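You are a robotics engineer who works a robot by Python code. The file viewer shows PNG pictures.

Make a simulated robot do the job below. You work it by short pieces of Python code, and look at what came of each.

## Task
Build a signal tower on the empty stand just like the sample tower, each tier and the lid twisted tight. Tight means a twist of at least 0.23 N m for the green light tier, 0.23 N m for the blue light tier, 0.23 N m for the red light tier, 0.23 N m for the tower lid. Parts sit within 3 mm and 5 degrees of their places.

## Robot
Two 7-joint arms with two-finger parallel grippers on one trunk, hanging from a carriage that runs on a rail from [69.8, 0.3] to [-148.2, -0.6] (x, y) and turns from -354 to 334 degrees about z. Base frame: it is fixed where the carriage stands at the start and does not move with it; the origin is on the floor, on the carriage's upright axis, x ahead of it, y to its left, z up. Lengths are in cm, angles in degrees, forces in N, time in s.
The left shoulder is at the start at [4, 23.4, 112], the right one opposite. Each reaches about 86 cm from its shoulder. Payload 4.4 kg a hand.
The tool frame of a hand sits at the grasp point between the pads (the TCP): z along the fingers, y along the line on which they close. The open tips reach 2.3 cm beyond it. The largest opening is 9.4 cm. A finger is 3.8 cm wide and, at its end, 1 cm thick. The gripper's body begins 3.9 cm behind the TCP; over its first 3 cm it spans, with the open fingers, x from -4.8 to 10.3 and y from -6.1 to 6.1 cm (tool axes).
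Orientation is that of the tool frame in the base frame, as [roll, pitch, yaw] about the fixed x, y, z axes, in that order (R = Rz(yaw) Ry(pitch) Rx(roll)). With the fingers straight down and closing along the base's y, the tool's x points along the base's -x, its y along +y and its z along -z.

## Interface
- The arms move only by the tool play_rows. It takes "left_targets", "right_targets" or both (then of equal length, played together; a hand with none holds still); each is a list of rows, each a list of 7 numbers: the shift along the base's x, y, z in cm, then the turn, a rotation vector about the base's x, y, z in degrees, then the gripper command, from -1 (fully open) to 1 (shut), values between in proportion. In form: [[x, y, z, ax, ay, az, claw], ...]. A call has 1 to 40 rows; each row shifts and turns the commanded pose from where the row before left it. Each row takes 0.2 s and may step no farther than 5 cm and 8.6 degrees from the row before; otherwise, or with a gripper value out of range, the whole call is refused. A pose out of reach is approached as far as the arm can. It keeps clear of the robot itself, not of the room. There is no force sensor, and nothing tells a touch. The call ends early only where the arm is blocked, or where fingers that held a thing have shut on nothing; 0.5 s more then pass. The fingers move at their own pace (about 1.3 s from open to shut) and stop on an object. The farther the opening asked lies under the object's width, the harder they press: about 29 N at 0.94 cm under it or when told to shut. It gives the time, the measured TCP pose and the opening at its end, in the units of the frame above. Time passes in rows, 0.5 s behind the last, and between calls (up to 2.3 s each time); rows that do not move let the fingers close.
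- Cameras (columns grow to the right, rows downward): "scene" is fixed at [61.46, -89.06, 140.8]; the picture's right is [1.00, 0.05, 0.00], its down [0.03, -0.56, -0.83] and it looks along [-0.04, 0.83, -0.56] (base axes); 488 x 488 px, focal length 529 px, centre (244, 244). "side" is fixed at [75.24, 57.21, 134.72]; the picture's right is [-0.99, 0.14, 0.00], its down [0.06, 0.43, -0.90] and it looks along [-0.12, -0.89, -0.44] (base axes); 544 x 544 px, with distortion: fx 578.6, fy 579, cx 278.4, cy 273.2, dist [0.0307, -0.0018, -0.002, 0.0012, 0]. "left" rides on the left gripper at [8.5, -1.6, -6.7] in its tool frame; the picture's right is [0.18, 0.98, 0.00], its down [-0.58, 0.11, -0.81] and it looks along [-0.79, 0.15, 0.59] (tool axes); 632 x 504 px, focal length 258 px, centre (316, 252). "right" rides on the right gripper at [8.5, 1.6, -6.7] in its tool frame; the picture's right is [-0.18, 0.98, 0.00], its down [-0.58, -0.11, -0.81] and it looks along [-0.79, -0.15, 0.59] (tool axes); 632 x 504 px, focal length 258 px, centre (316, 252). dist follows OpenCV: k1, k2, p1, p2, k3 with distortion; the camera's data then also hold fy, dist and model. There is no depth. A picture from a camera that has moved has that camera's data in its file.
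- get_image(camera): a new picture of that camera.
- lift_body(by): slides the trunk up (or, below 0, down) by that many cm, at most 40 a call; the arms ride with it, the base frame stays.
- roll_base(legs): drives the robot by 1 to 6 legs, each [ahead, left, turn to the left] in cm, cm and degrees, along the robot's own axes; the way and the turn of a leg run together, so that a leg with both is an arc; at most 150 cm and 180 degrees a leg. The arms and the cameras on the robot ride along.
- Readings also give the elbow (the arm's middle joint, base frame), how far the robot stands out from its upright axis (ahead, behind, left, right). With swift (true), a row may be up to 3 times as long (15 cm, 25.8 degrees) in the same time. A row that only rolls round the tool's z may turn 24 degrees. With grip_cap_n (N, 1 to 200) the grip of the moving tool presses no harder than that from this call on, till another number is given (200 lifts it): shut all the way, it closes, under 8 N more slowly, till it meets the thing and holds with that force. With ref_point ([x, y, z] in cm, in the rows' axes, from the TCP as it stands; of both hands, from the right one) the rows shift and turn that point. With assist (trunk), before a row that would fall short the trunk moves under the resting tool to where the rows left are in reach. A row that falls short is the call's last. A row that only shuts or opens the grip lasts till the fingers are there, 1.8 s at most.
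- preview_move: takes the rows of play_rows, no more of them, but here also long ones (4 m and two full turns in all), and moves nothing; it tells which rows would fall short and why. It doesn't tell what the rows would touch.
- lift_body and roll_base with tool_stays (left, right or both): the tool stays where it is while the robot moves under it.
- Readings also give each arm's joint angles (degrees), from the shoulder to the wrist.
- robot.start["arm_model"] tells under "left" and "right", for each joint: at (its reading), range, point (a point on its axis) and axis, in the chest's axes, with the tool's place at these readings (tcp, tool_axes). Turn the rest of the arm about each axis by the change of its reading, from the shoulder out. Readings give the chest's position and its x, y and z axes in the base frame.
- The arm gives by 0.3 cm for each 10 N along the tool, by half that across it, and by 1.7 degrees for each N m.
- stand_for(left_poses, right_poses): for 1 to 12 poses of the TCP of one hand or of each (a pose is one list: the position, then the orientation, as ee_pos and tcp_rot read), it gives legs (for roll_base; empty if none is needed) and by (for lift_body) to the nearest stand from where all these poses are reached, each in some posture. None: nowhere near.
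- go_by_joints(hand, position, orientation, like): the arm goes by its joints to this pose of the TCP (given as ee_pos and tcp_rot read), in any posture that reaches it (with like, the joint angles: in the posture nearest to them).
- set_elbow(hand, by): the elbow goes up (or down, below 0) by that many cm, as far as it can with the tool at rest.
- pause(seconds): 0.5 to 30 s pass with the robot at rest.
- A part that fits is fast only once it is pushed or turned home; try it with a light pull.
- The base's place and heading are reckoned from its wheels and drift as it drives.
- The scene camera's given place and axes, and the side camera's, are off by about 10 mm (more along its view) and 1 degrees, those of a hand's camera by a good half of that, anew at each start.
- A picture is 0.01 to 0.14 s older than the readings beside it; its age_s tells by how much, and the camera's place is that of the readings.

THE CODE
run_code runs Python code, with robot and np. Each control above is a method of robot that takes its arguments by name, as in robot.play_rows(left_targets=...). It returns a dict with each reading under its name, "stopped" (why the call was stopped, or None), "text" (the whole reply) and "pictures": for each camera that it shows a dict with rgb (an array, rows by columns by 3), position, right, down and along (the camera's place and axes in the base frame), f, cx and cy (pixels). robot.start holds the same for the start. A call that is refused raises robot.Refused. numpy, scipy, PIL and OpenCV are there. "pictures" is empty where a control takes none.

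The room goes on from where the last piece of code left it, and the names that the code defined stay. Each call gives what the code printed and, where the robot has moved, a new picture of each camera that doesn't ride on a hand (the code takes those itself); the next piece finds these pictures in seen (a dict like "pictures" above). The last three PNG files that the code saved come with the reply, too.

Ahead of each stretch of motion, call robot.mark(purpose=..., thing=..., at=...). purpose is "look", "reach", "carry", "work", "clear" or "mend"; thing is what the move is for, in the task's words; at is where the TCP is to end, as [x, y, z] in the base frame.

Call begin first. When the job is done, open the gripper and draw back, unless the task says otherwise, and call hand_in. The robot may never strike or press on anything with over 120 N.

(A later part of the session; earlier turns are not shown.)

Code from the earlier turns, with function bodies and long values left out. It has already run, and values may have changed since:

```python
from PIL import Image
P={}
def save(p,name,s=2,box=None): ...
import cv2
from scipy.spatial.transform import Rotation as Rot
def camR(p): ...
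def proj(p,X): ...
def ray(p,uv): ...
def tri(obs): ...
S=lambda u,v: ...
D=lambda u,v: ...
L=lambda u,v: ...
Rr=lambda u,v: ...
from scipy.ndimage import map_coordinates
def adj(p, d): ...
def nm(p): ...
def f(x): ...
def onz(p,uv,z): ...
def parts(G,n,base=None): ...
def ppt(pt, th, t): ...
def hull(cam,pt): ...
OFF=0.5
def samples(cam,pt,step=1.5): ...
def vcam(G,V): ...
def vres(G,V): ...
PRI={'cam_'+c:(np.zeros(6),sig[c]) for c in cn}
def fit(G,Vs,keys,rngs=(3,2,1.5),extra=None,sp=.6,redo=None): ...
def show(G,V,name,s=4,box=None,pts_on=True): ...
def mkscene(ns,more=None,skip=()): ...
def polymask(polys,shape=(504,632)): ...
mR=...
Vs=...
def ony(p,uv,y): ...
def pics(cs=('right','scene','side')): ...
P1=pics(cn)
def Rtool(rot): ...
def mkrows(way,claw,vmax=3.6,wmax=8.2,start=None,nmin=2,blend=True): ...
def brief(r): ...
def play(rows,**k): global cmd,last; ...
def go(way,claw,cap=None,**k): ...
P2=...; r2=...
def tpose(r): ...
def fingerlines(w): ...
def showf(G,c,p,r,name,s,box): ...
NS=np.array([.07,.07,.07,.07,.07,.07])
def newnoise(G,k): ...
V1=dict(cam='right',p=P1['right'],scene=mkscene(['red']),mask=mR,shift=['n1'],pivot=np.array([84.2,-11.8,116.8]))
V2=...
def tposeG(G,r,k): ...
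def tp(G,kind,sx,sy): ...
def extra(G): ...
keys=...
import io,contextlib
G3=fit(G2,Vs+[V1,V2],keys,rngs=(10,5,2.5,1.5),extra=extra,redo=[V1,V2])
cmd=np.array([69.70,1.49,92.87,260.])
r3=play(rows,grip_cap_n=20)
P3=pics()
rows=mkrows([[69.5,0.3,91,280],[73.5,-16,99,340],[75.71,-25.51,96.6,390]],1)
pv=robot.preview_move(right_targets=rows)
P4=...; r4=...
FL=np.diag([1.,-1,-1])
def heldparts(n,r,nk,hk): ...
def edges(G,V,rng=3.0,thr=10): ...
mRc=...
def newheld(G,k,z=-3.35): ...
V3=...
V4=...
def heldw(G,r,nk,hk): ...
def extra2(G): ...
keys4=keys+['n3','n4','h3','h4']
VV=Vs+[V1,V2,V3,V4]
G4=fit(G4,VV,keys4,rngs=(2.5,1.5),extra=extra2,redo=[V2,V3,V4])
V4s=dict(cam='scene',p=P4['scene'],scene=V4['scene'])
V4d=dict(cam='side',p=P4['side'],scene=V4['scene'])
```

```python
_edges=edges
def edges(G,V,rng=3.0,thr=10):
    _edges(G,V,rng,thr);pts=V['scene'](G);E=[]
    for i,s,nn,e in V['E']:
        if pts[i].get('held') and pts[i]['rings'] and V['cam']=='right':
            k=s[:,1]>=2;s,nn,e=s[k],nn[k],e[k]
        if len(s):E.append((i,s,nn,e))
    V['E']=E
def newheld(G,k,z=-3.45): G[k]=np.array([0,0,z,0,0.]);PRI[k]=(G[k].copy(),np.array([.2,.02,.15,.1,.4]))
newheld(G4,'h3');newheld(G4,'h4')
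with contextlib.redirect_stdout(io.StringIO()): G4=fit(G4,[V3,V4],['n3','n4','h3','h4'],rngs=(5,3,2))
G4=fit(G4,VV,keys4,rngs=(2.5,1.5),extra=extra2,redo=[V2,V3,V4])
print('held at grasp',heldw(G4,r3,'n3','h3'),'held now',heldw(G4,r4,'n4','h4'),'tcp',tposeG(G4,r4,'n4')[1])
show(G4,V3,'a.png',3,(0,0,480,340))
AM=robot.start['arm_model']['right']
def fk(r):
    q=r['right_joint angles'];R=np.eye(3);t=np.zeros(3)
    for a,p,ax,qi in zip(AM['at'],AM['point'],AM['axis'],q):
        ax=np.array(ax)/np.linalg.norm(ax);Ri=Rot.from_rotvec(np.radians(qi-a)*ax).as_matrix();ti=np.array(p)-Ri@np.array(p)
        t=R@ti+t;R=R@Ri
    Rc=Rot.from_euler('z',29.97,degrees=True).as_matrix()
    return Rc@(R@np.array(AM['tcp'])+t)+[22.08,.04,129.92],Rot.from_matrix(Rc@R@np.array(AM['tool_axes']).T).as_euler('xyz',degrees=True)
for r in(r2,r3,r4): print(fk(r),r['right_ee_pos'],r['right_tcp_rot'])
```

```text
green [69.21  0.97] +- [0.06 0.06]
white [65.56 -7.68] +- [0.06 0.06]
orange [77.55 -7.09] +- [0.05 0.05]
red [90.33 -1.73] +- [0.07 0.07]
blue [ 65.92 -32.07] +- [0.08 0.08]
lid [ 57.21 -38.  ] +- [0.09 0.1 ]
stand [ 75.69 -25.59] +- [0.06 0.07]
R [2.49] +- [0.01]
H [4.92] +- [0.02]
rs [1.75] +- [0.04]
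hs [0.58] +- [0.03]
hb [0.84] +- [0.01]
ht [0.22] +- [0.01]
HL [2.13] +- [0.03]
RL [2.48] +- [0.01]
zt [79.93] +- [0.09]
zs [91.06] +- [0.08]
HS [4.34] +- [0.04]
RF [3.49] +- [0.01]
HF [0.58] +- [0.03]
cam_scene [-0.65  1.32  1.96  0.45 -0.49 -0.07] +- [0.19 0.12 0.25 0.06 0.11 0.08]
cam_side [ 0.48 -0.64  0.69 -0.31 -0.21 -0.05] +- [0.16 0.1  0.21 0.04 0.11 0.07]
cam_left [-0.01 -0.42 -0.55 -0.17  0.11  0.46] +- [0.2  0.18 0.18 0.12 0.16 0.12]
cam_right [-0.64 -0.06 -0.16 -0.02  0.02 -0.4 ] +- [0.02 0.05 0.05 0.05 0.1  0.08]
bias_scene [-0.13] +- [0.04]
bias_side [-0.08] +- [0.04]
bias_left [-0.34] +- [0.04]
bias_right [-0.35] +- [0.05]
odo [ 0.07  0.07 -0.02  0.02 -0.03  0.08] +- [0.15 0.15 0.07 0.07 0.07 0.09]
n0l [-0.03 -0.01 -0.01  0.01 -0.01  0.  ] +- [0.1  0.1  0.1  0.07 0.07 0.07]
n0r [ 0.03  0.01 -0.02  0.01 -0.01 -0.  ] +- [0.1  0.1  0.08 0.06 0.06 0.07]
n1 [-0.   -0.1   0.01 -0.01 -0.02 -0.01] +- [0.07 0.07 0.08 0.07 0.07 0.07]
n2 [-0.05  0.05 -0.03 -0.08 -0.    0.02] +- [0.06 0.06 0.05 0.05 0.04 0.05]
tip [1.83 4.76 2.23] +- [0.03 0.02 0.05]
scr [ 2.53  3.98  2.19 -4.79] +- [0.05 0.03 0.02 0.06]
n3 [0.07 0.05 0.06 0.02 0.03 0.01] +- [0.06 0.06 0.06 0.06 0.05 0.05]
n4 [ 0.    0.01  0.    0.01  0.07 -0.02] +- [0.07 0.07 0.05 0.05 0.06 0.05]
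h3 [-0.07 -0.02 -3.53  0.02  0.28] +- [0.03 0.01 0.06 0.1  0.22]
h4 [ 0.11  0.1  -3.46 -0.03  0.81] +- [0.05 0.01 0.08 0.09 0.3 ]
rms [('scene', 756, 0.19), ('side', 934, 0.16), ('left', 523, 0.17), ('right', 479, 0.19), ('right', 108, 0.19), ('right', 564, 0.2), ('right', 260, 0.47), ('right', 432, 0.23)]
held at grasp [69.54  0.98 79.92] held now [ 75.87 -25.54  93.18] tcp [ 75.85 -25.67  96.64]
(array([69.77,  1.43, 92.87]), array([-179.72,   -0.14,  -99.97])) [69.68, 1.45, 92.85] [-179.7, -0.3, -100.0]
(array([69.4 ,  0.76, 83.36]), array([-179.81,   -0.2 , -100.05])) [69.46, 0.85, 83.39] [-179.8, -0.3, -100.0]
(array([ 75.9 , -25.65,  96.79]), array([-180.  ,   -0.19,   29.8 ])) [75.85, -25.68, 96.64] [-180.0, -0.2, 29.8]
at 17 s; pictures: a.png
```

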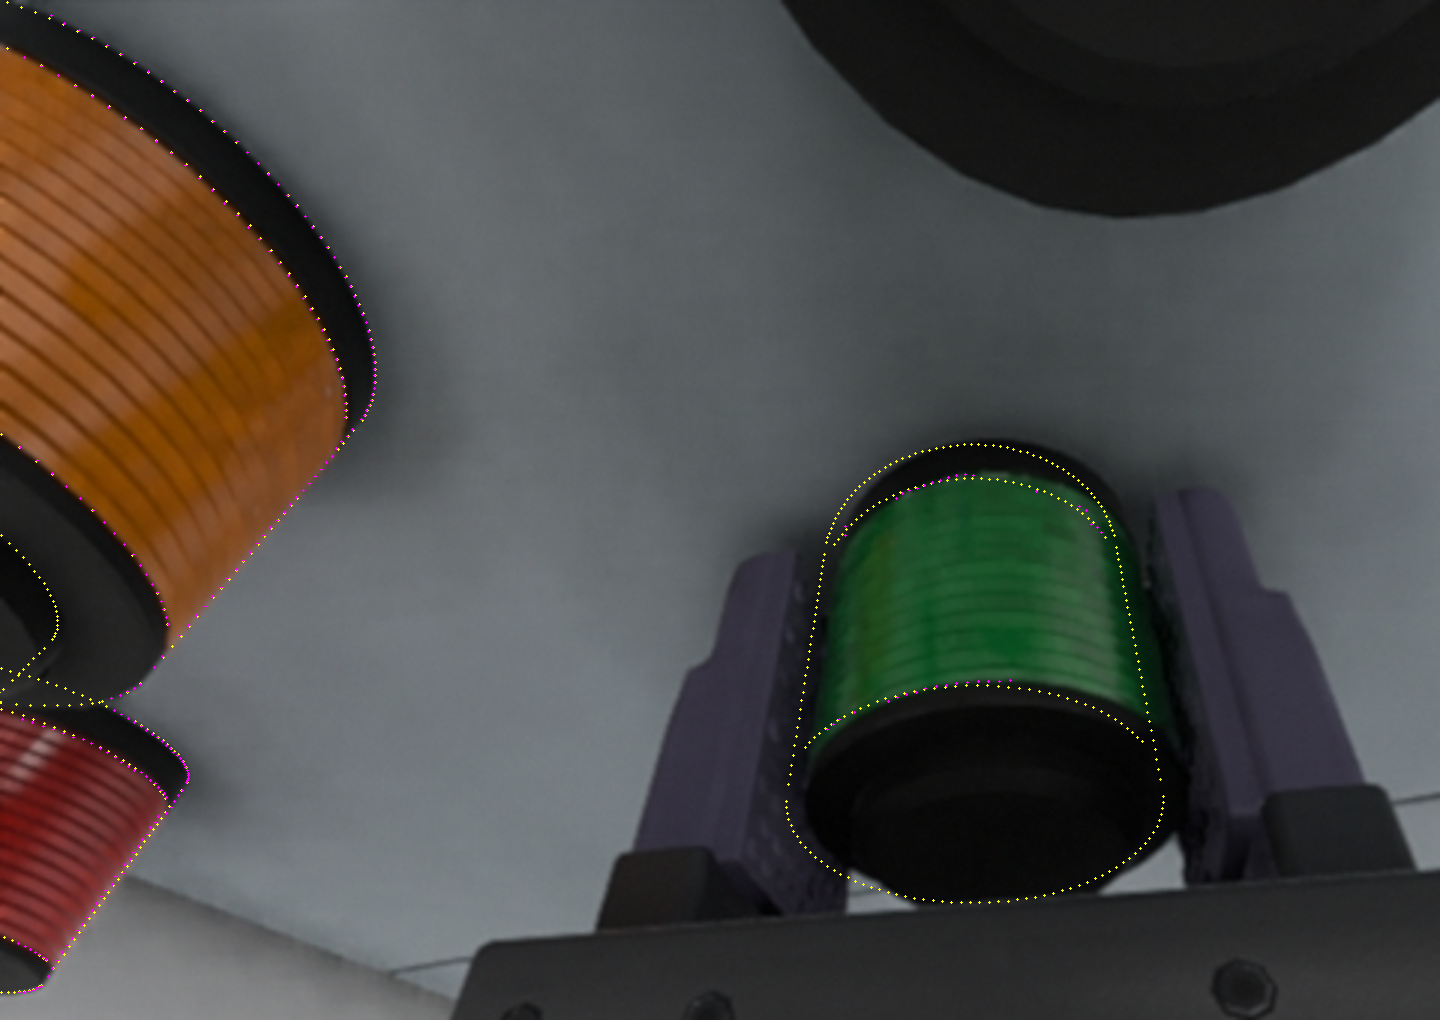

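```python
r1=dict(right_ee_pos=[84.2,-11.82,116.78],right_tcp_rot=[-179.9,-0.1,-150.0])
np.set_printoptions(precision=3)
Ms=[];ts_=[]
for p,r in[(P['right'],robot.start),(P1['right'],r1),(P2['right'],r2),(P3['right'],r3),(P4['right'],r4)]:
    R,t=tpose(r);ts_.append(R.T@(p['position']-t));Ms.append(camR(p)@R);print(ts_[-1],Ms[-1].ravel())
for i in range(3):
    g=robot.get_image(camera='right');print(g['pictures']['right']['position'],g.get('right_ee_pos'),g['text'][:300])
np.set_printoptions(precision=2)
```

```text
[ 8.3    1.598 -6.763] [-0.184  0.983 -0.001 -0.581 -0.11  -0.807 -0.793 -0.148  0.591]
[ 8.543  1.531 -6.698] [-0.185  0.983 -0.002 -0.58  -0.111 -0.807 -0.793 -0.148  0.59 ]
[ 8.38   1.621 -6.785] [-0.184  0.983 -0.001 -0.578 -0.109 -0.809 -0.795 -0.149  0.588]
[ 8.48   1.909 -6.772] [-0.184  0.983  0.001 -0.581 -0.108 -0.807 -0.793 -0.149  0.591]
[ 8.483  1.468 -6.8  ] [-0.185  0.983  0.    -0.582 -0.109 -0.806 -0.792 -0.149  0.592]
[ 83.92 -22.75 103.47] None taken
[ 83.92 -22.75 103.47] None taken
[ 83.92 -22.75 103.47] None taken
at 17 s; pictures: none, as the robot has not moved
```

```python
u_,s_,vt_=np.linalg.svd(np.mean(Ms,0));MR=u_@vt_;MT=np.array([8.47,1.6,-6.73])
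def fuse(p,r,usefk=True):
    R,t=tpose(r);R2=camR(p).T@MR;t2=p['position']-R2@MT;Rs=[R,R2];tt=[t,t2]
    if usefk:
        t3,e3=fk(r);tt.append(t3+[0,0,(r['chest position'][2]-129.92)*(abs(r['chest position'][2]-129.92)>.3)]);Rs.append(Rtool(e3))
    Rm=Rot.from_matrix(Rs).mean();tm=np.mean(tt,0);q=dict(p);q['position']=tm+Rm.as_matrix()@MT
    q['right'],q['down'],q['along']=MR@Rm.as_matrix().T
    rr=dict(r);rr['right_ee_pos']=tm;rr['right_tcp_rot']=Rm.as_euler('xyz',degrees=True)
    return q,rr
Vs[3]['p'],_=fuse(P['right'],robot.start,False);V1['p'],_=fuse(P1['right'],r1,False)
V2['p'],r2=fuse(P2['right'],r2);V3['p'],r3=fuse(P3['right'],r3);V4['p'],r4=fuse(P4['right'],r4)
V3['scene']=mkscene(['red','orange'],heldparts('green',r3,'n3','h3'));V4['scene']=mkscene(['white','stand','orange'],heldparts('green',r4,'n4','h4'))
NS[:3]=.07;NS[3:]=.05
newheld(G4,'h3');newheld(G4,'h4')
with contextlib.redirect_stdout(io.StringIO()): G4=fit(G4,[V2,V3,V4],['n2','n3','n4','h3','h4'],rngs=(6,3,2))
G4=fit(G4,VV,keys4,rngs=(2.5,1.5),extra=extra2,redo=[V2,V3,V4])
print('held at grasp',heldw(G4,r3,'n3','h3'),'held now',heldw(G4,r4,'n4','h4'),'tcp',tposeG(G4,r4,'n4')[1])
```

```text
green [69.28  0.98] +- [0.04 0.04]
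white [65.61 -7.69] +- [0.04 0.04]
orange [77.62 -7.12] +- [0.04 0.04]
red [90.44 -1.78] +- [0.05 0.05]
blue [ 65.92 -32.11] +- [0.06 0.06]
lid [ 57.19 -38.04] +- [0.08 0.08]
stand [ 75.73 -25.64] +- [0.05 0.05]
R [2.49] +- [0.01]
H [4.93] +- [0.01]
rs [1.75] +- [0.04]
hs [0.58] +- [0.03]
hb [0.84] +- [0.01]
ht [0.22] +- [0.01]
HL [2.13] +- [0.03]
RL [2.48] +- [0.01]
zt [79.98] +- [0.07]
zs [91.13] +- [0.07]
HS [4.34] +- [0.04]
RF [3.49] +- [0.01]
HF [0.59] +- [0.03]
cam_scene [-0.77  1.27  1.78  0.45 -0.4  -0.01] +- [0.18 0.12 0.2  0.06 0.1  0.07]
cam_side [ 0.33 -0.69  0.54 -0.29 -0.13  0.02] +- [0.14 0.1  0.18 0.04 0.1  0.06]
cam_left [ 0.04 -0.34 -0.53 -0.19 -0.    0.51] +- [0.16 0.16 0.15 0.11 0.15 0.11]
cam_right [-0.6   0.07 -0.16 -0.   -0.11 -0.37] +- [0.02 0.05 0.05 0.05 0.09 0.07]
bias_scene [-0.13] +- [0.04]
bias_side [-0.08] +- [0.04]
bias_left [-0.34] +- [0.04]
bias_right [-0.35] +- [0.05]
odo [ 0.03  0.09  0.01  0.05 -0.03  0.08] +- [0.12 0.12 0.06 0.06 0.06 0.08]
n0l [-0.01 -0.   -0.    0.   -0.01 -0.  ] +- [0.07 0.07 0.07 0.05 0.05 0.05]
n0r [ 0.01  0.    0.01  0.01 -0.    0.  ] +- [0.07 0.07 0.06 0.05 0.05 0.05]
n1 [-0.01 -0.15 -0.02 -0.04 -0.   -0.01] +- [0.05 0.05 0.06 0.05 0.05 0.05]
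n2 [-0.01  0.05 -0.   -0.02  0.01  0.01] +- [0.04 0.04 0.04 0.04 0.04 0.04]
tip [1.84 4.77 2.23] +- [0.03 0.02 0.05]
scr [ 2.6   3.95  2.17 -4.84] +- [0.04 0.03 0.02 0.06]
n3 [-0.04  0.03  0.05  0.01  0.03  0.02] +- [0.04 0.04 0.05 0.04 0.04 0.04]
n4 [ 0.07  0.07 -0.03  0.01  0.02 -0.02] +- [0.05 0.05 0.04 0.04 0.04 0.04]
h3 [-0.12  0.   -3.47 -0.01  0.32] +- [0.03 0.01 0.06 0.08 0.14]
h4 [-0.11  0.   -3.57  0.02  0.3 ] +- [0.05 0.01 0.08 0.09 0.3 ]
rms [('scene', 756, 0.19), ('side', 934, 0.16), ('left', 523, 0.17), ('right', 479, 0.2), ('right', 108, 0.2), ('right', 566, 0.2), ('right', 305, 0.28), ('right', 434, 0.2)]
held at grasp [69.34  0.98 79.98] held now [ 75.83 -25.61  93.11] tcp [ 75.93 -25.55  96.68]
at 17 s; pictures: none, as the robot has not moved
```

```python
cmd=np.array([75.93,-25.55,96.68,390.])
robot.mark(purpose='carry',thing='green light tier',at=[75.82,-25.58,94.6])
r5=play([[-.11,-.03,-.8,0,0,0,1],[0,0,-.6,0,0,0,1],[0,0,-.4,0,0,0,1],[0,0,-.3,0,0,0,1]]);P5=pics()
cnt=[10]
def measure(G,Pn,r,static,held=None,h0=None,more=None,mask=None,rngs=(5,3,1.5),hpri=None):
    G={k:v.copy() for k,v in G.items()};cnt[0]+=1;nk='n%d'%cnt[0];hk='h%d'%cnt[0]
    p,rr=fuse(Pn['right'],r);newnoise(G,nk);ks=[nk];fs=[]
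    if more: fs.append(more)
    if held:
        G[hk]=np.array(h0,float);PRI[hk]=(G[hk].copy(),np.array(hpri or [.15,.03,.15,.15,.5]));ks.append(hk);fs.append(heldparts(held,rr,nk,hk))
    V=dict(cam='right',p=p,scene=mkscene(static,lambda g:sum([f(g) for f in fs],[])),mask=(mRc if held else mR) if mask is None else mask,shift=[nk],pivot=np.array(rr['right_ee_pos']))
    with contextlib.redirect_stdout(io.StringIO()): G=fit(G,[V],ks,rngs=rngs)
    R,t=tposeG(G,rr,nk);print('fused',rr['right_ee_pos'],rr['right_tcp_rot'],'seen tcp',t,'-cmd',t-cmd[:3],'rms %.2f'%(1.48*np.median(abs(vres(G,V)))))
    o=dict(G=G,V=V,rr=rr,nk=nk,hk=hk,t=t,R=R)
    if held: o['hw']=heldw(G,rr,nk,hk);o['h']=G[hk];print('held',G[hk],'at',o['hw'],'off axis',o['hw'][:2]-G['stand'])
    return o
m5=measure(G4,P5,r5,['white','stand'],'green',G4['h4'])
def trio(Pn,name='a.png',z=94):
    ims=[]
    for c in('scene','side'):
        u,v=proj(adj(P[c],G4['cam_'+c]),[75.7,-25.6,z])[0].astype(int)
        ims.append(Image.fromarray(Pn[c]['rgb']).crop((u-40,v-50,u+40,v+90)).resize((480,840),Image.LANCZOS))
    ims.append(Image.fromarray(Pn['right']['rgb']).crop((220,0,444,336)).resize((560,840),Image.LANCZOS))
    a=np.hstack([np.array(i) for i in ims]);Image.fromarray((255*(a/255.)**.7).astype(np.uint8)).save(name)
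trio(P5)
```

```text
t 17.5 stop None | pos [75.75, -25.69, 94.96] rot [180.0, -0.2, 29.7] w 4.91 | cmd [ 75.82 -25.58  94.58 390.  ] 30.0
  joints [78.4, 87.7, -111.4, 114.3, 74.5, -60.2, -148.9] elbow [59.44, -48.56, 127.88] chest [22.08, 0.05, 129.95]
fused [ 75.72 -25.64  94.92] [-179.95   -0.23   29.66] seen tcp [ 75.78 -25.61  94.89] -cmd [-0.04 -0.03  0.31] rms 0.19
held [-0.12  0.   -3.59 -0.    0.44] at [ 75.66 -25.67  91.3 ] off axis [-0.06 -0.02]
at 18 s; pictures: scene, side, a.png
```

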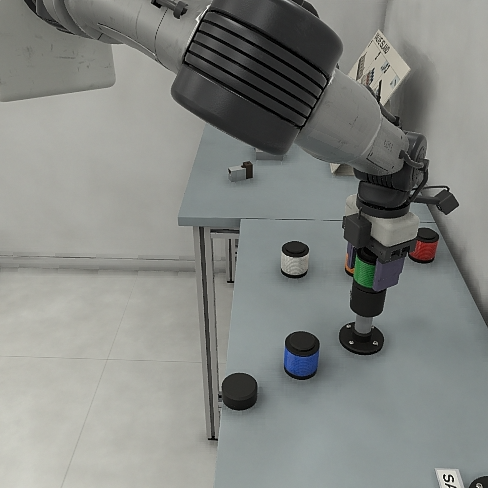

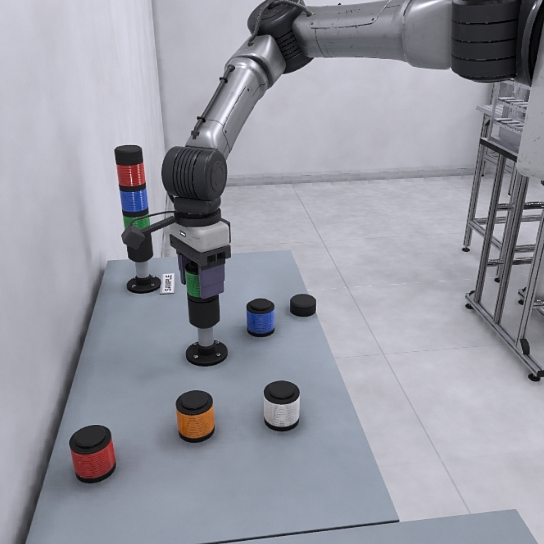

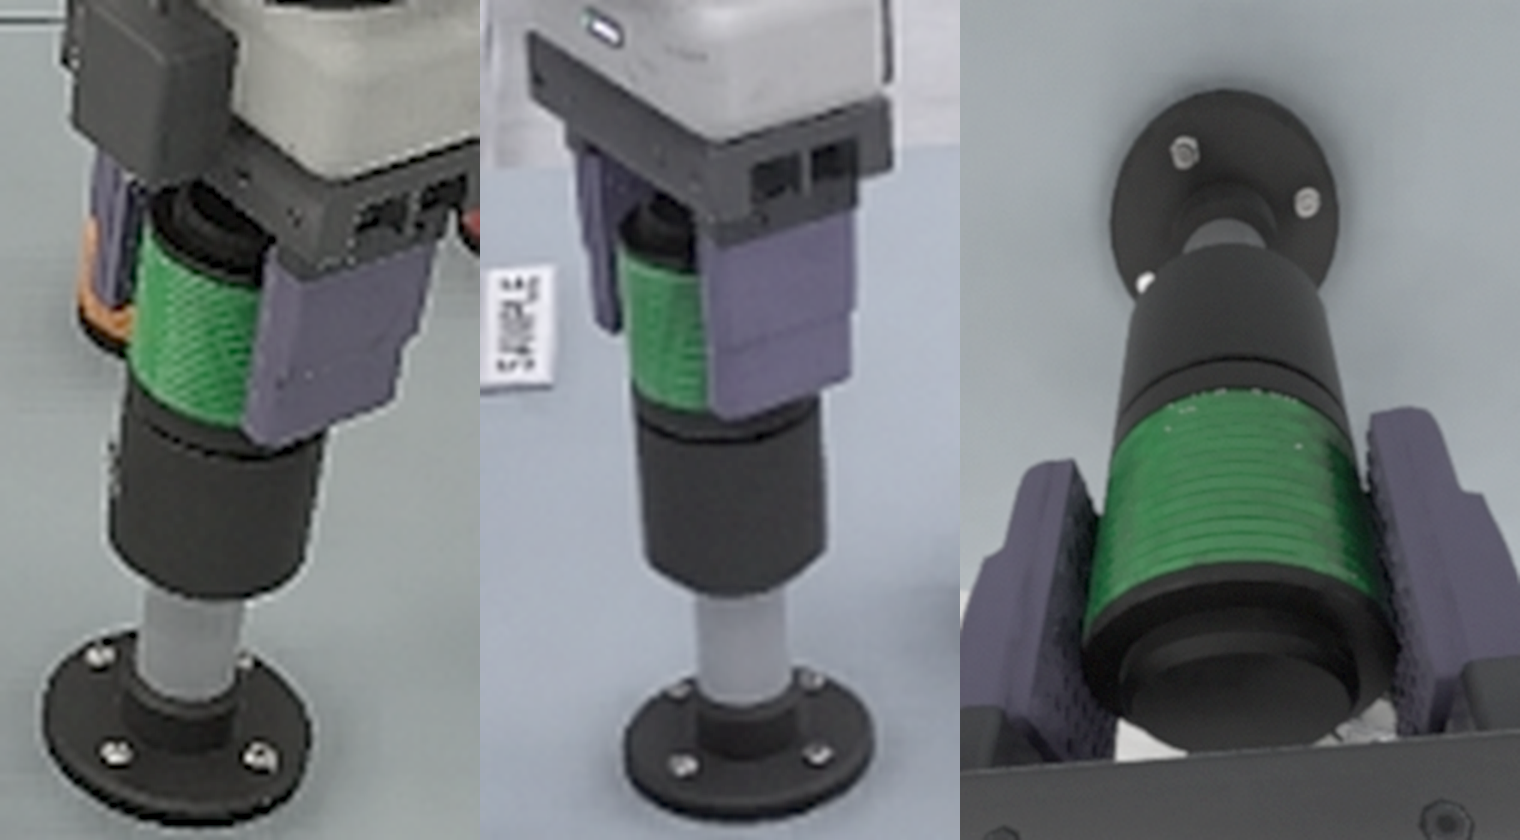

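```python
def twistrows(deg,ex,step=7.5,dz=0):
    n=int(np.ceil(abs(deg)/step-1e-9));y=cmd[3]-np.linspace(0,deg,n+1)
    xy=ex*np.c_[np.cos(np.radians(y)),np.sin(np.radians(y))];d=-np.diff(xy,axis=0)
    return [[float(a),float(b),dz/n,0,0,-deg/n,1] for a,b in d]
def lag(r,p):
    _,rr=fuse(p,r);return (rr['right_tcp_rot'][2]-cmd[3]+180)%360-180,rr['right_ee_pos']-cmd[:3]
def unwrap(img,m):
    G=m['G'];pt=[q for q in m['V']['scene'](G) if q.get('held')][0];cam=vcam(G,m['V'])
    th,t=np.meshgrid(np.radians(np.arange(-70,55,.5)),np.linspace(.05,.97,70))
    uv=proj(cam,ppt(pt,th.ravel(),t.ravel()))-OFF
    return np.stack([map_coordinates(img[:,:,c].astype(float),[uv[:,1],uv[:,0]],order=1).reshape(th.shape) for c in range(3)],2)
robot.mark(purpose='work',thing='green light tier',at=[75.73,-25.64,94.7])
U=[unwrap(P5['right']['rgb'],m5)]
for i in range(3):
    r=play(twistrows(30,-.11));Pn=pics(('right',));lg,dp=lag(r,Pn['right']);print('LAG %.2f'%lg,dp);U.append(unwrap(Pn['right']['rgb'],m5))
    if lg>.55 or r['stopped']:break
Pn=pics();trio(Pn);save(np.clip(np.vstack(U)*2,0,255).astype(np.uint8),'b.png',4)
```

```text
t 18.7 stop None | pos [75.66, -25.51, 94.82] rot [180.0, -0.3, 0.2] w 4.91 | cmd [ 75.83 -25.64  94.58 360.  ] 0.0
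  joints [76.5, 87.8, -109.5, 114.3, 74.3, -60.3, -119.4] elbow [59.27, -48.3, 127.63] chest [22.08, 0.07, 129.92]
LAG 0.17 [-0.14  0.02  0.27]
t 19.8 stop None | pos [75.6, -25.69, 94.73] rot [-180.0, -0.3, -29.8] w 4.91 | cmd [ 75.82 -25.69  94.58 330.  ] -30.0
  joints [74.6, 87.7, -107.6, 114.3, 74.1, -60.4, -89.4] elbow [59.27, -48.3, 127.63] chest [22.07, 0.08, 129.92]
LAG 0.27 [-0.12  0.05  0.19]
t 20.9 stop None | pos [75.69, -25.64, 94.69] rot [-180.0, -0.4, -59.5] w 4.91 | cmd [ 75.78 -25.73  94.58 300.  ] -60.0
  joints [72.7, 87.7, -105.8, 114.2, 74.1, -60.6, -59.7] elbow [59.2, -48.45, 127.58] chest [22.07, 0.09, 129.91]
LAG 0.53 [-0.08  0.01  0.14]
at 21 s; pictures: scene, side, a.png, b.png
```

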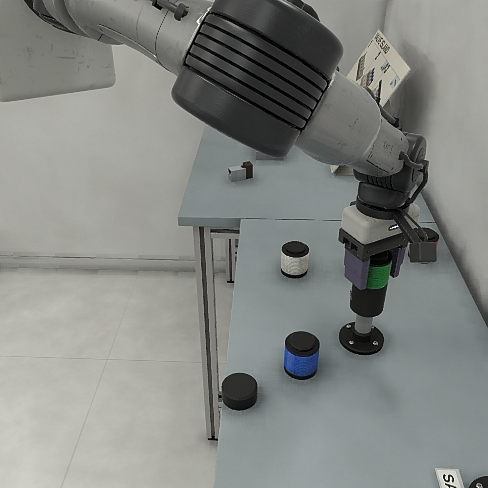

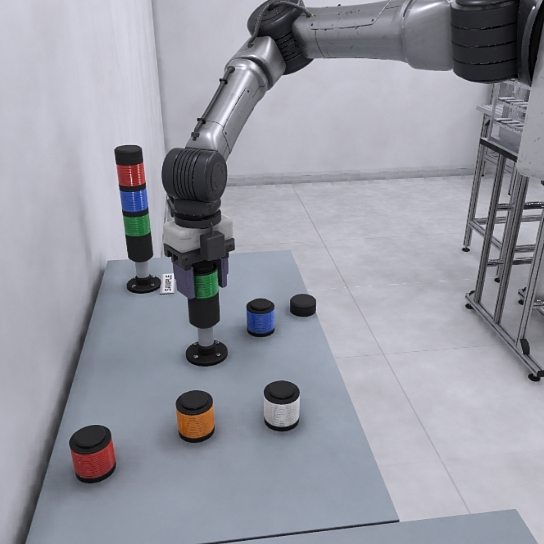

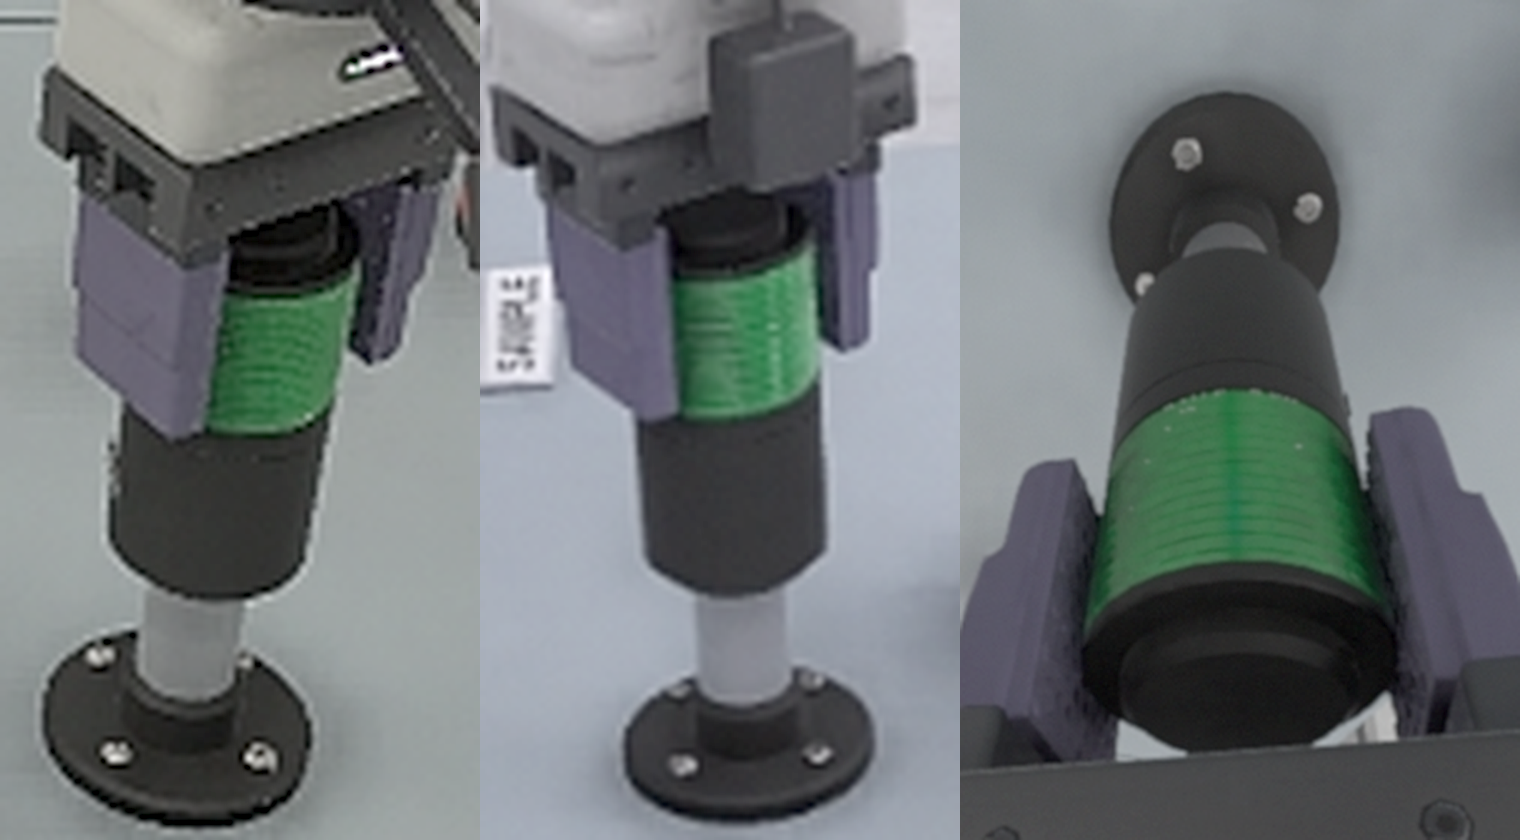

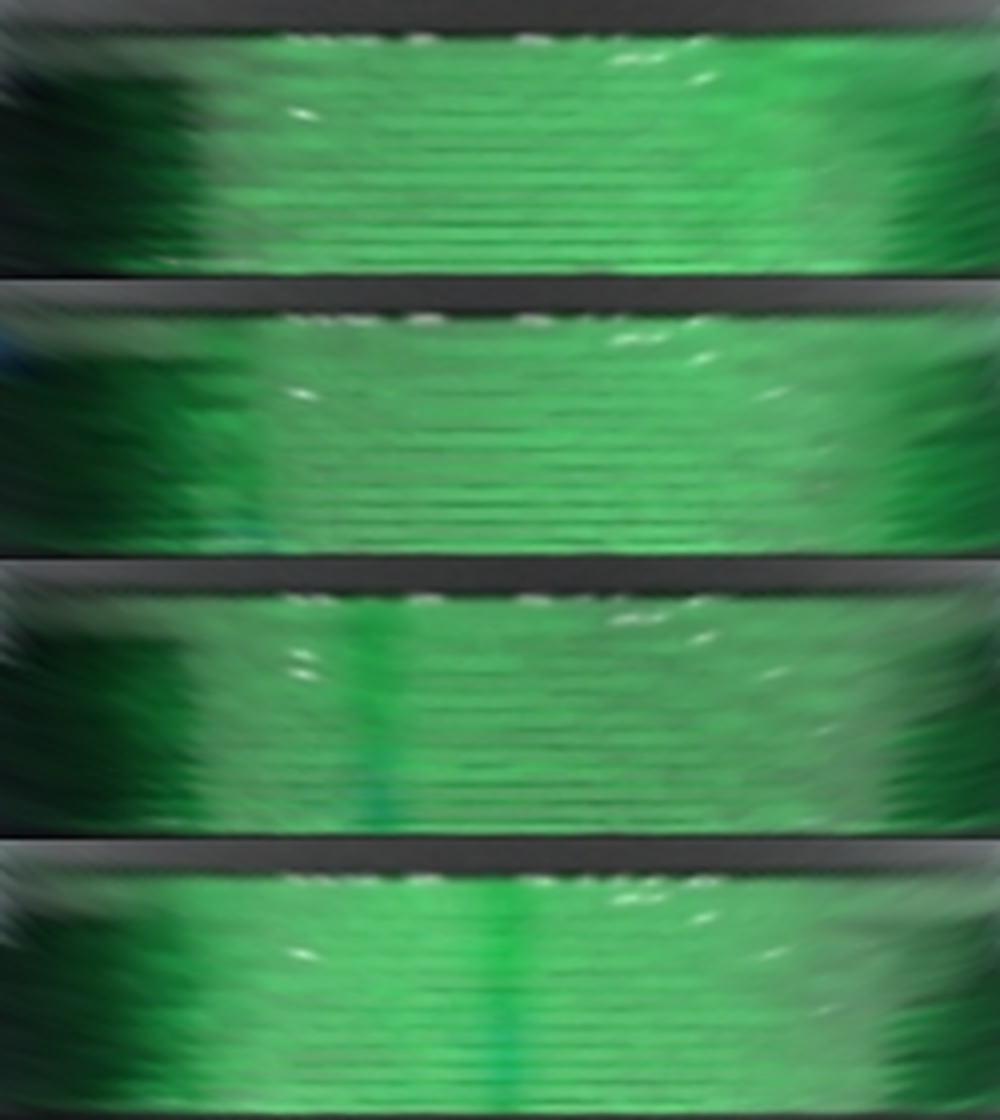

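```python
robot.mark(purpose='work',thing='green light tier',at=[75.73,-25.64,94.7])
r=play(twistrows(12,-.11,step=6));Pn=pics();lg,dp=lag(r,Pn['right']);print('LAG %.2f'%lg,dp);U.append(unwrap(Pn['right']['rgb'],m5))
trio(Pn);save(np.clip(np.vstack(U[-2:])*2,0,255).astype(np.uint8),'b.png',4)
```

```text
t 21.8 stop None | pos [75.73, -25.82, 94.68] rot [180.0, -0.3, -71.1] w 4.95 | cmd [ 75.76 -25.74  94.58 288.  ] -72.0
  joints [72.0, 87.7, -105.1, 114.0, 74.2, -60.6, -48.3] elbow [59.2, -48.45, 127.58] chest [22.07, 0.05, 129.92]
LAG 0.90 [ 0.01 -0.03  0.12]
at 22 s; pictures: scene, side, a.png, b.png
```

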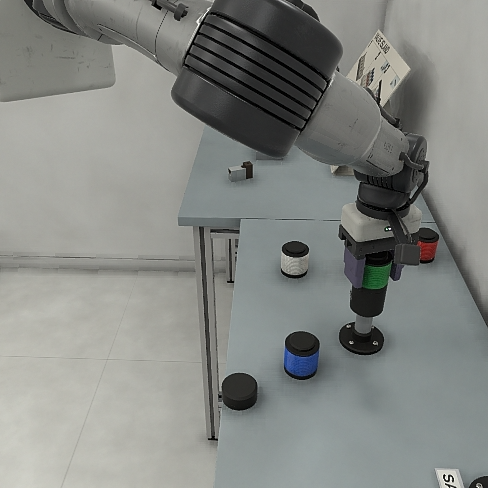

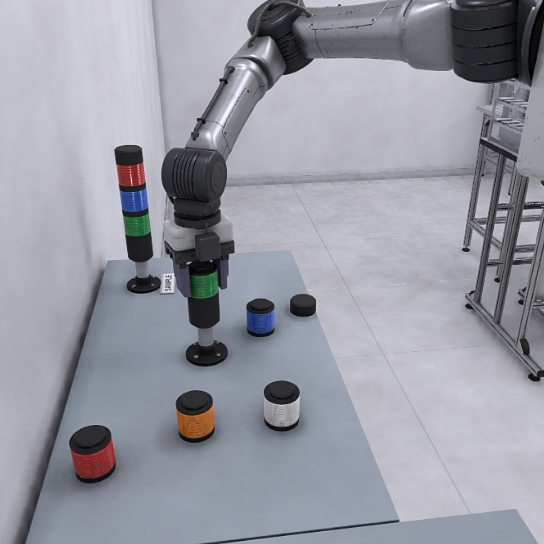

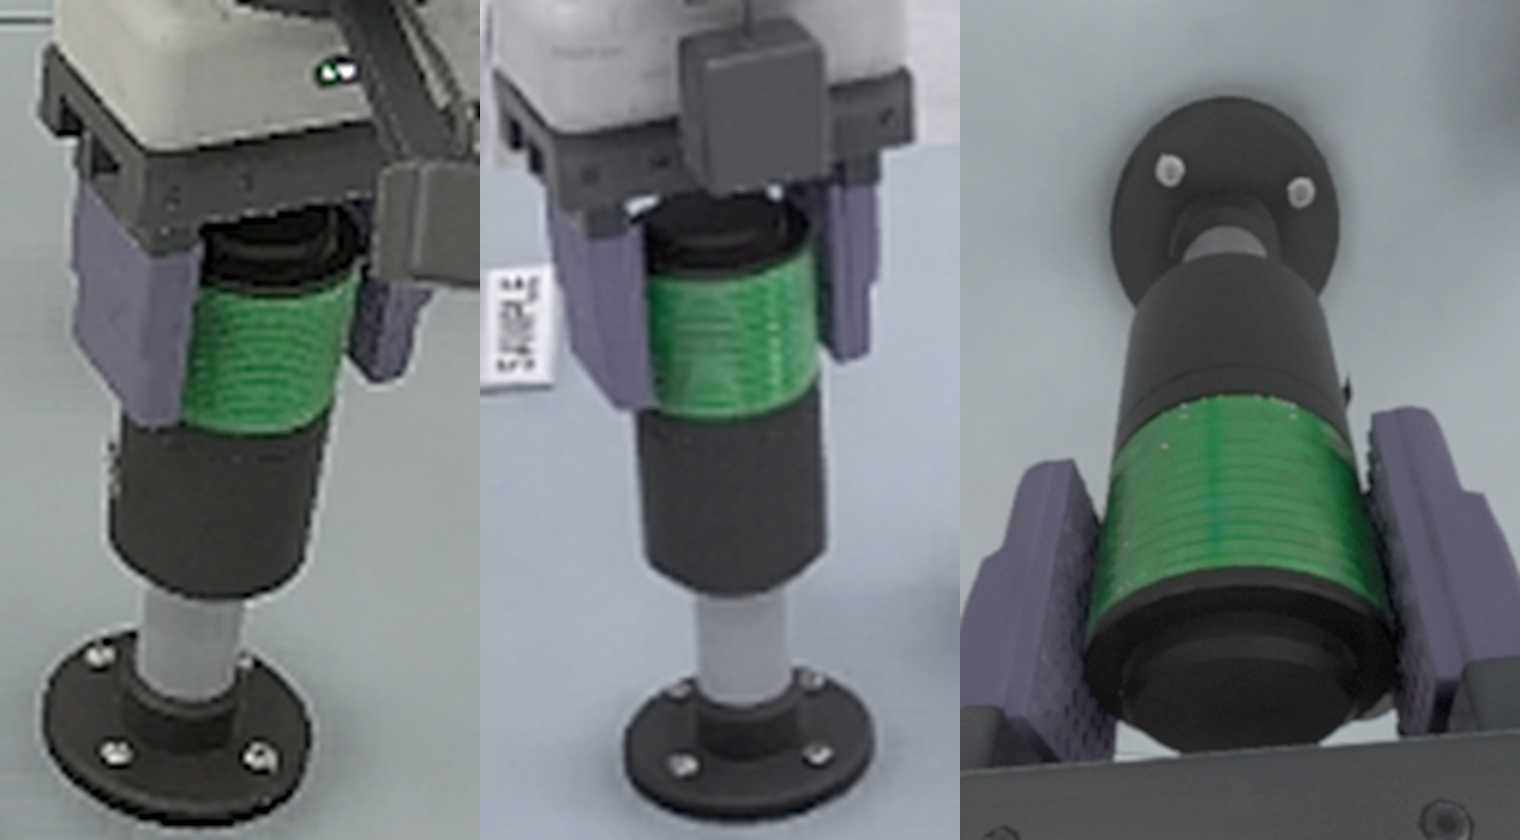

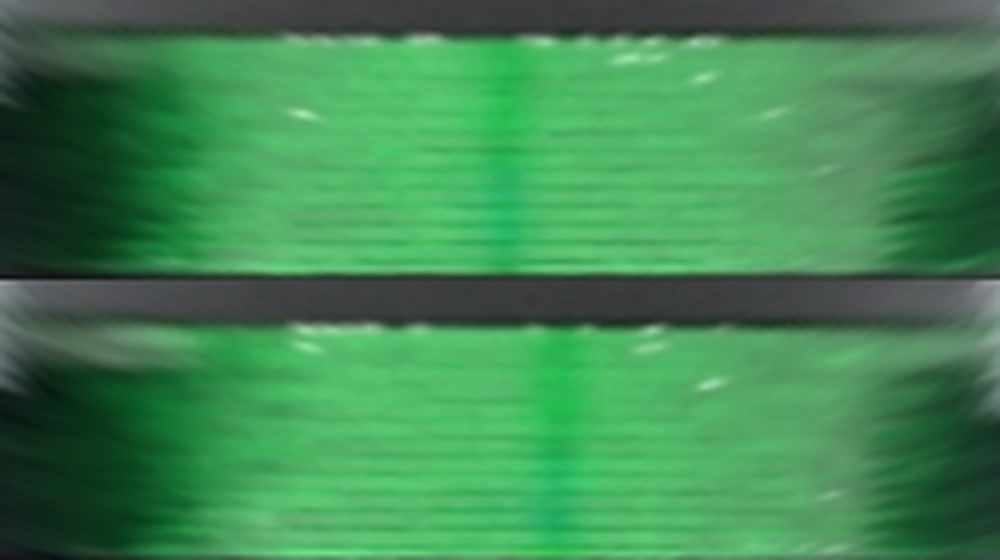

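```python
robot.mark(purpose='work',thing='green light tier',at=[75.73,-25.64,94.7])
r=play(twistrows(8,-.11,step=4));Pn=pics();lg,dp=lag(r,Pn['right']);print('LAG %.2f'%lg,dp);U.append(unwrap(Pn['right']['rgb'],m5))
m6=measure(G4,Pn,r,['white','stand','red'],'green',G4['h4'])
r=play([[0,0,.2,0,0,0,1],[0,0,.2,0,0,0,1]]);Pn=pics();lg,dp=lag(r,Pn['right']);print('LAG %.2f'%lg,dp)
m7=measure(G4,Pn,r,['white','stand','red'],'green',m6['h'])
trio(Pn);show(m7['G'],m7['V'],'b.png',2)
```

```text
t 22.6 stop None | pos [75.66, -25.79, 94.76] rot [-180.0, -0.3, -78.9] w 4.95 | cmd [ 75.74 -25.74  94.58 280.  ] -80.0
  joints [71.5, 87.6, -104.6, 114.2, 74.0, -60.7, -40.3] elbow [59.47, -48.29, 127.48] chest [22.08, 0.09, 129.91]
LAG 1.19 [-0.05  0.03  0.18]
fused [ 75.69 -25.71  94.76] [-179.94   -0.3   -78.81] seen tcp [ 75.73 -25.62  94.68] -cmd [-0.01  0.12  0.1 ] rms 0.15
held [-0.05 -0.   -3.55 -0.03  0.52] at [ 75.72 -25.57  91.13] off axis [-0.    0.08]
t 23.3 stop None | pos [75.66, -25.79, 94.76] rot [180.0, -0.2, -78.9] w 4.93 | cmd [ 75.74 -25.74  94.98 280.  ] -80.0
  joints [71.5, 87.7, -104.5, 114.2, 74.1, -60.7, -40.3] elbow [59.07, -48.31, 127.52] chest [22.06, 0.15, 129.9]
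LAG 1.11 [-0.04  0.02 -0.19]
fused [ 75.7  -25.72  94.79] [-179.93   -0.24  -78.89] seen tcp [ 75.73 -25.63  94.68] -cmd [-0.01  0.11 -0.3 ] rms 0.15
held [-0.04  0.   -3.53 -0.03  0.64] at [ 75.72 -25.58  91.14] off axis [-0.    0.07]
at 23 s; pictures: scene, side, a.png, b.png
```

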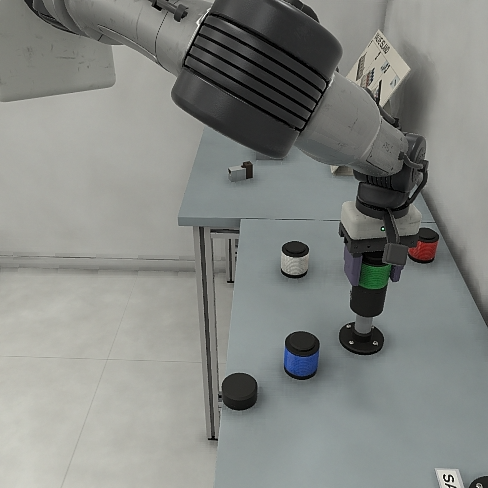

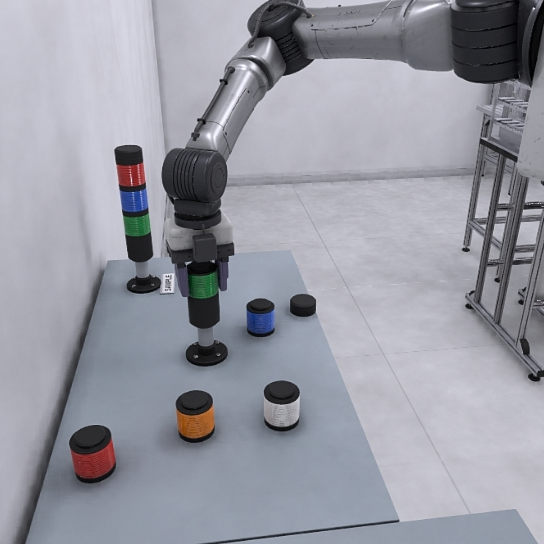

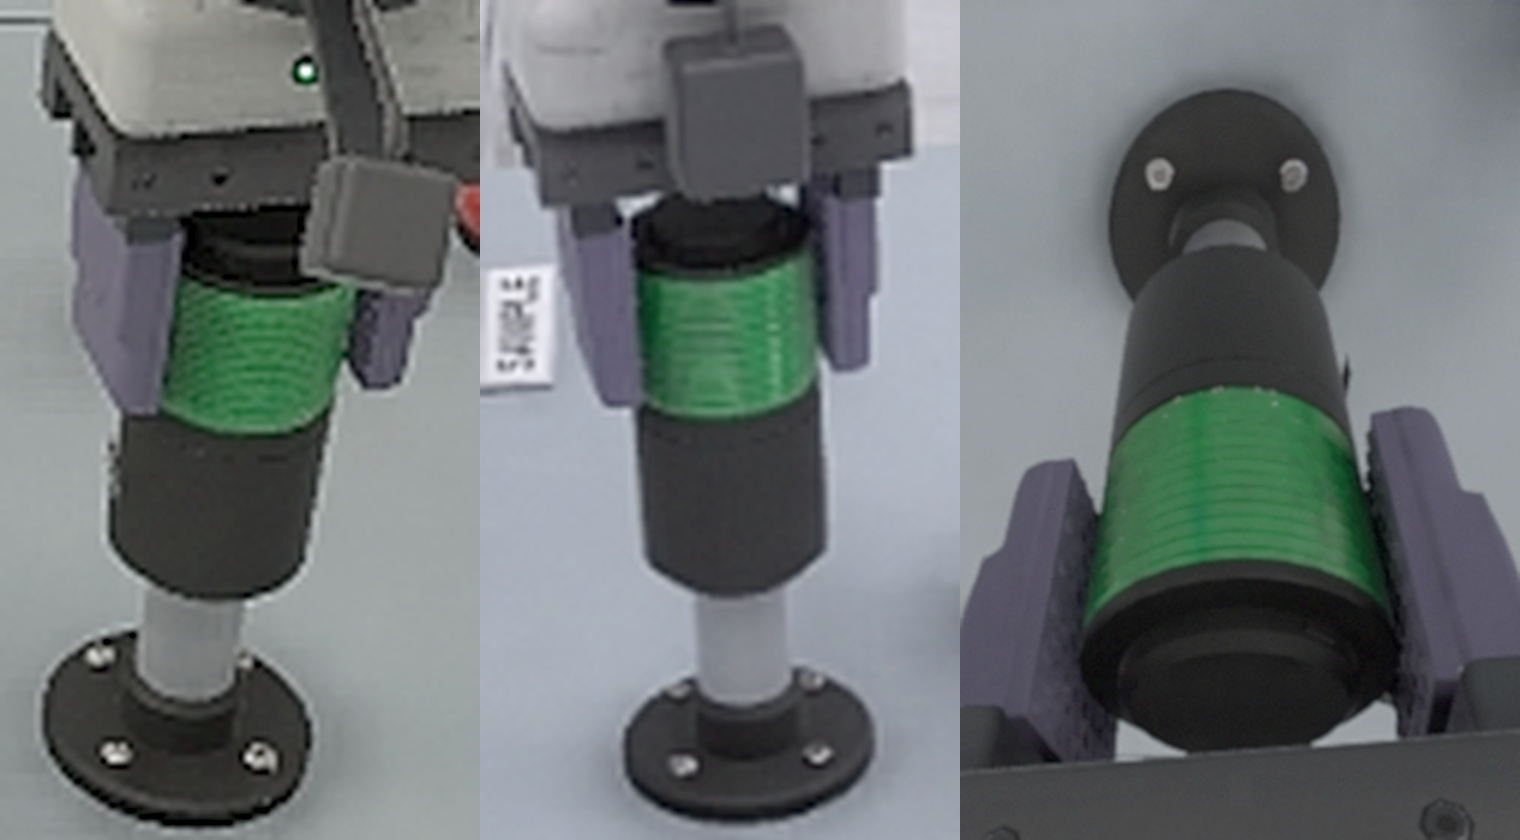

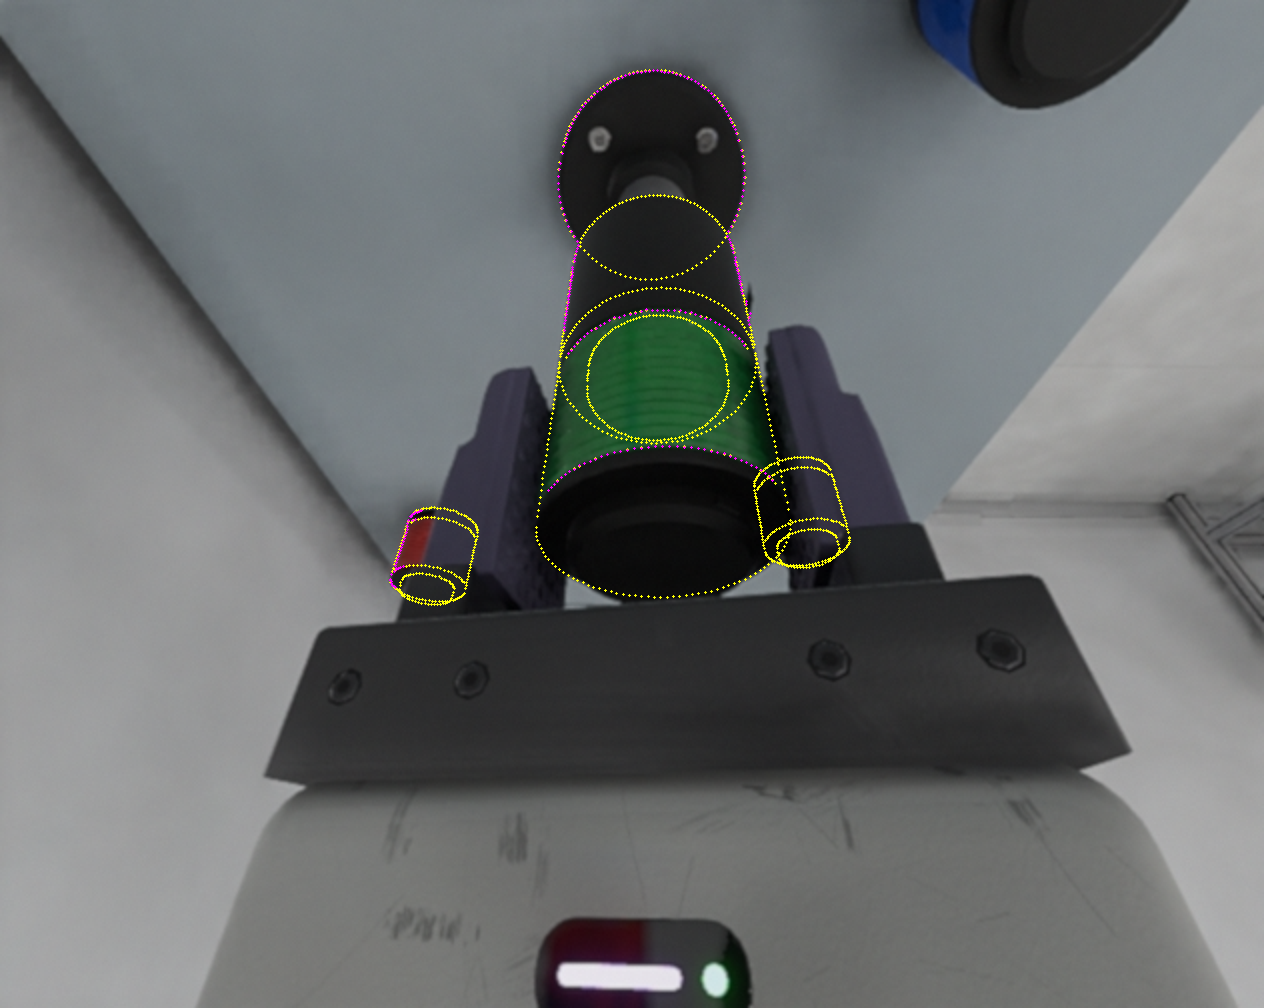

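```python
def handpts(w):
    B=[(-2,2,w/2,w/2+1.4,-6.5,2.3),(-2,2,-w/2-1.4,-w/2,-6.5,2.3),(-3,3,-5.3,5.3,-10,-3.9),(-5.3,0,-2,2,-9,-4.3),(0,10.5,-1,3.6,-11,-4.5),(-5.3,5.3,-5.3,5.3,-21,-11)]
    return np.concatenate([np.stack(np.meshgrid(*[np.linspace(b[2*i],b[2*i+1],9) for i in range(3)]),-1).reshape(-1,3) for b in B])
def clearance(rows,w,ztop,held=None):
    Q=np.r_[[cmd],np.cumsum(np.array(rows)[:,[0,1,2,5]],0)+cmd];hp=handpts(w);o=[];xm=0
    if held:
        th=np.linspace(0,6.28,24);hp=np.r_[hp,np.c_[2.5*np.cos(th),2.5*np.sin(th),0*th+held]]
    for q in Q:
        X=hp@Rtool([180,0,q[3]]).T+q[:3];dr=np.maximum(0,np.linalg.norm(X[:,:2]-G4['stand'],axis=1)-2.5);dz=np.maximum(0,X[:,2]-ztop)
        o.append(np.hypot(dr,dz).min());xm=max(xm,X[:,0].max())
    print('tower clearance',np.array(o),'xmax %.1f'%xm);return np.array(o)
OPEN=-.7
rows=mkrows([[75.65,-25.75,99.5,280],[71,-28.8,101.5,280],[66.3,-31.9,98.5,280],[65.92,-32.11,91.5,280]],OPEN,vmax=3.0)
cl=clearance(rows,8,96.75);pv=robot.preview_move(right_targets=rows+[[0,0,-8,0,0,0,OPEN]]);print(pv['text'])
if cl.min()>1 and 'every row' in pv['text']:
    robot.mark(purpose='clear',thing='green light tier',at=[75.65,-25.75,99.5])
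    play([[0,0,0,0,0,0,OPEN]])
    robot.mark(purpose='reach',thing='blue light tier',at=[65.92,-32.11,83.4])
    r=play(rows);Pn=pics();save(Pn['right'],'a.png',2)
```

```text
tower clearance [1.5  1.5  1.46 1.55 2.32 2.22 1.93 3.18 3.43 3.22 3.23] xmax 81.9
every row is in reach
t 24.4 stop None | pos [75.63, -25.85, 95.12] rot [180.0, -0.2, -79.9] w 8.03 | cmd [ 75.74 -25.74  94.98 280.  ] -80.0
  joints [71.6, 87.9, -104.3, 114.4, 74.3, -61.0, -39.4] elbow [59.09, -48.65, 127.91] chest [22.07, 0.09, 129.92]
t 26.8 stop None | pos [65.78, -32.06, 91.5] rot [180.0, -0.1, -79.9] w 8.03 | cmd [ 65.92 -32.11  91.5  280.  ] -80.0
  joints [68.2, 99.0, -116.0, 123.9, 61.5, -50.0, -35.5] elbow [52.8, -52.33, 129.82] chest [22.07, 0.1, 129.92]
at 27 s; pictures: scene, side, a.png
```

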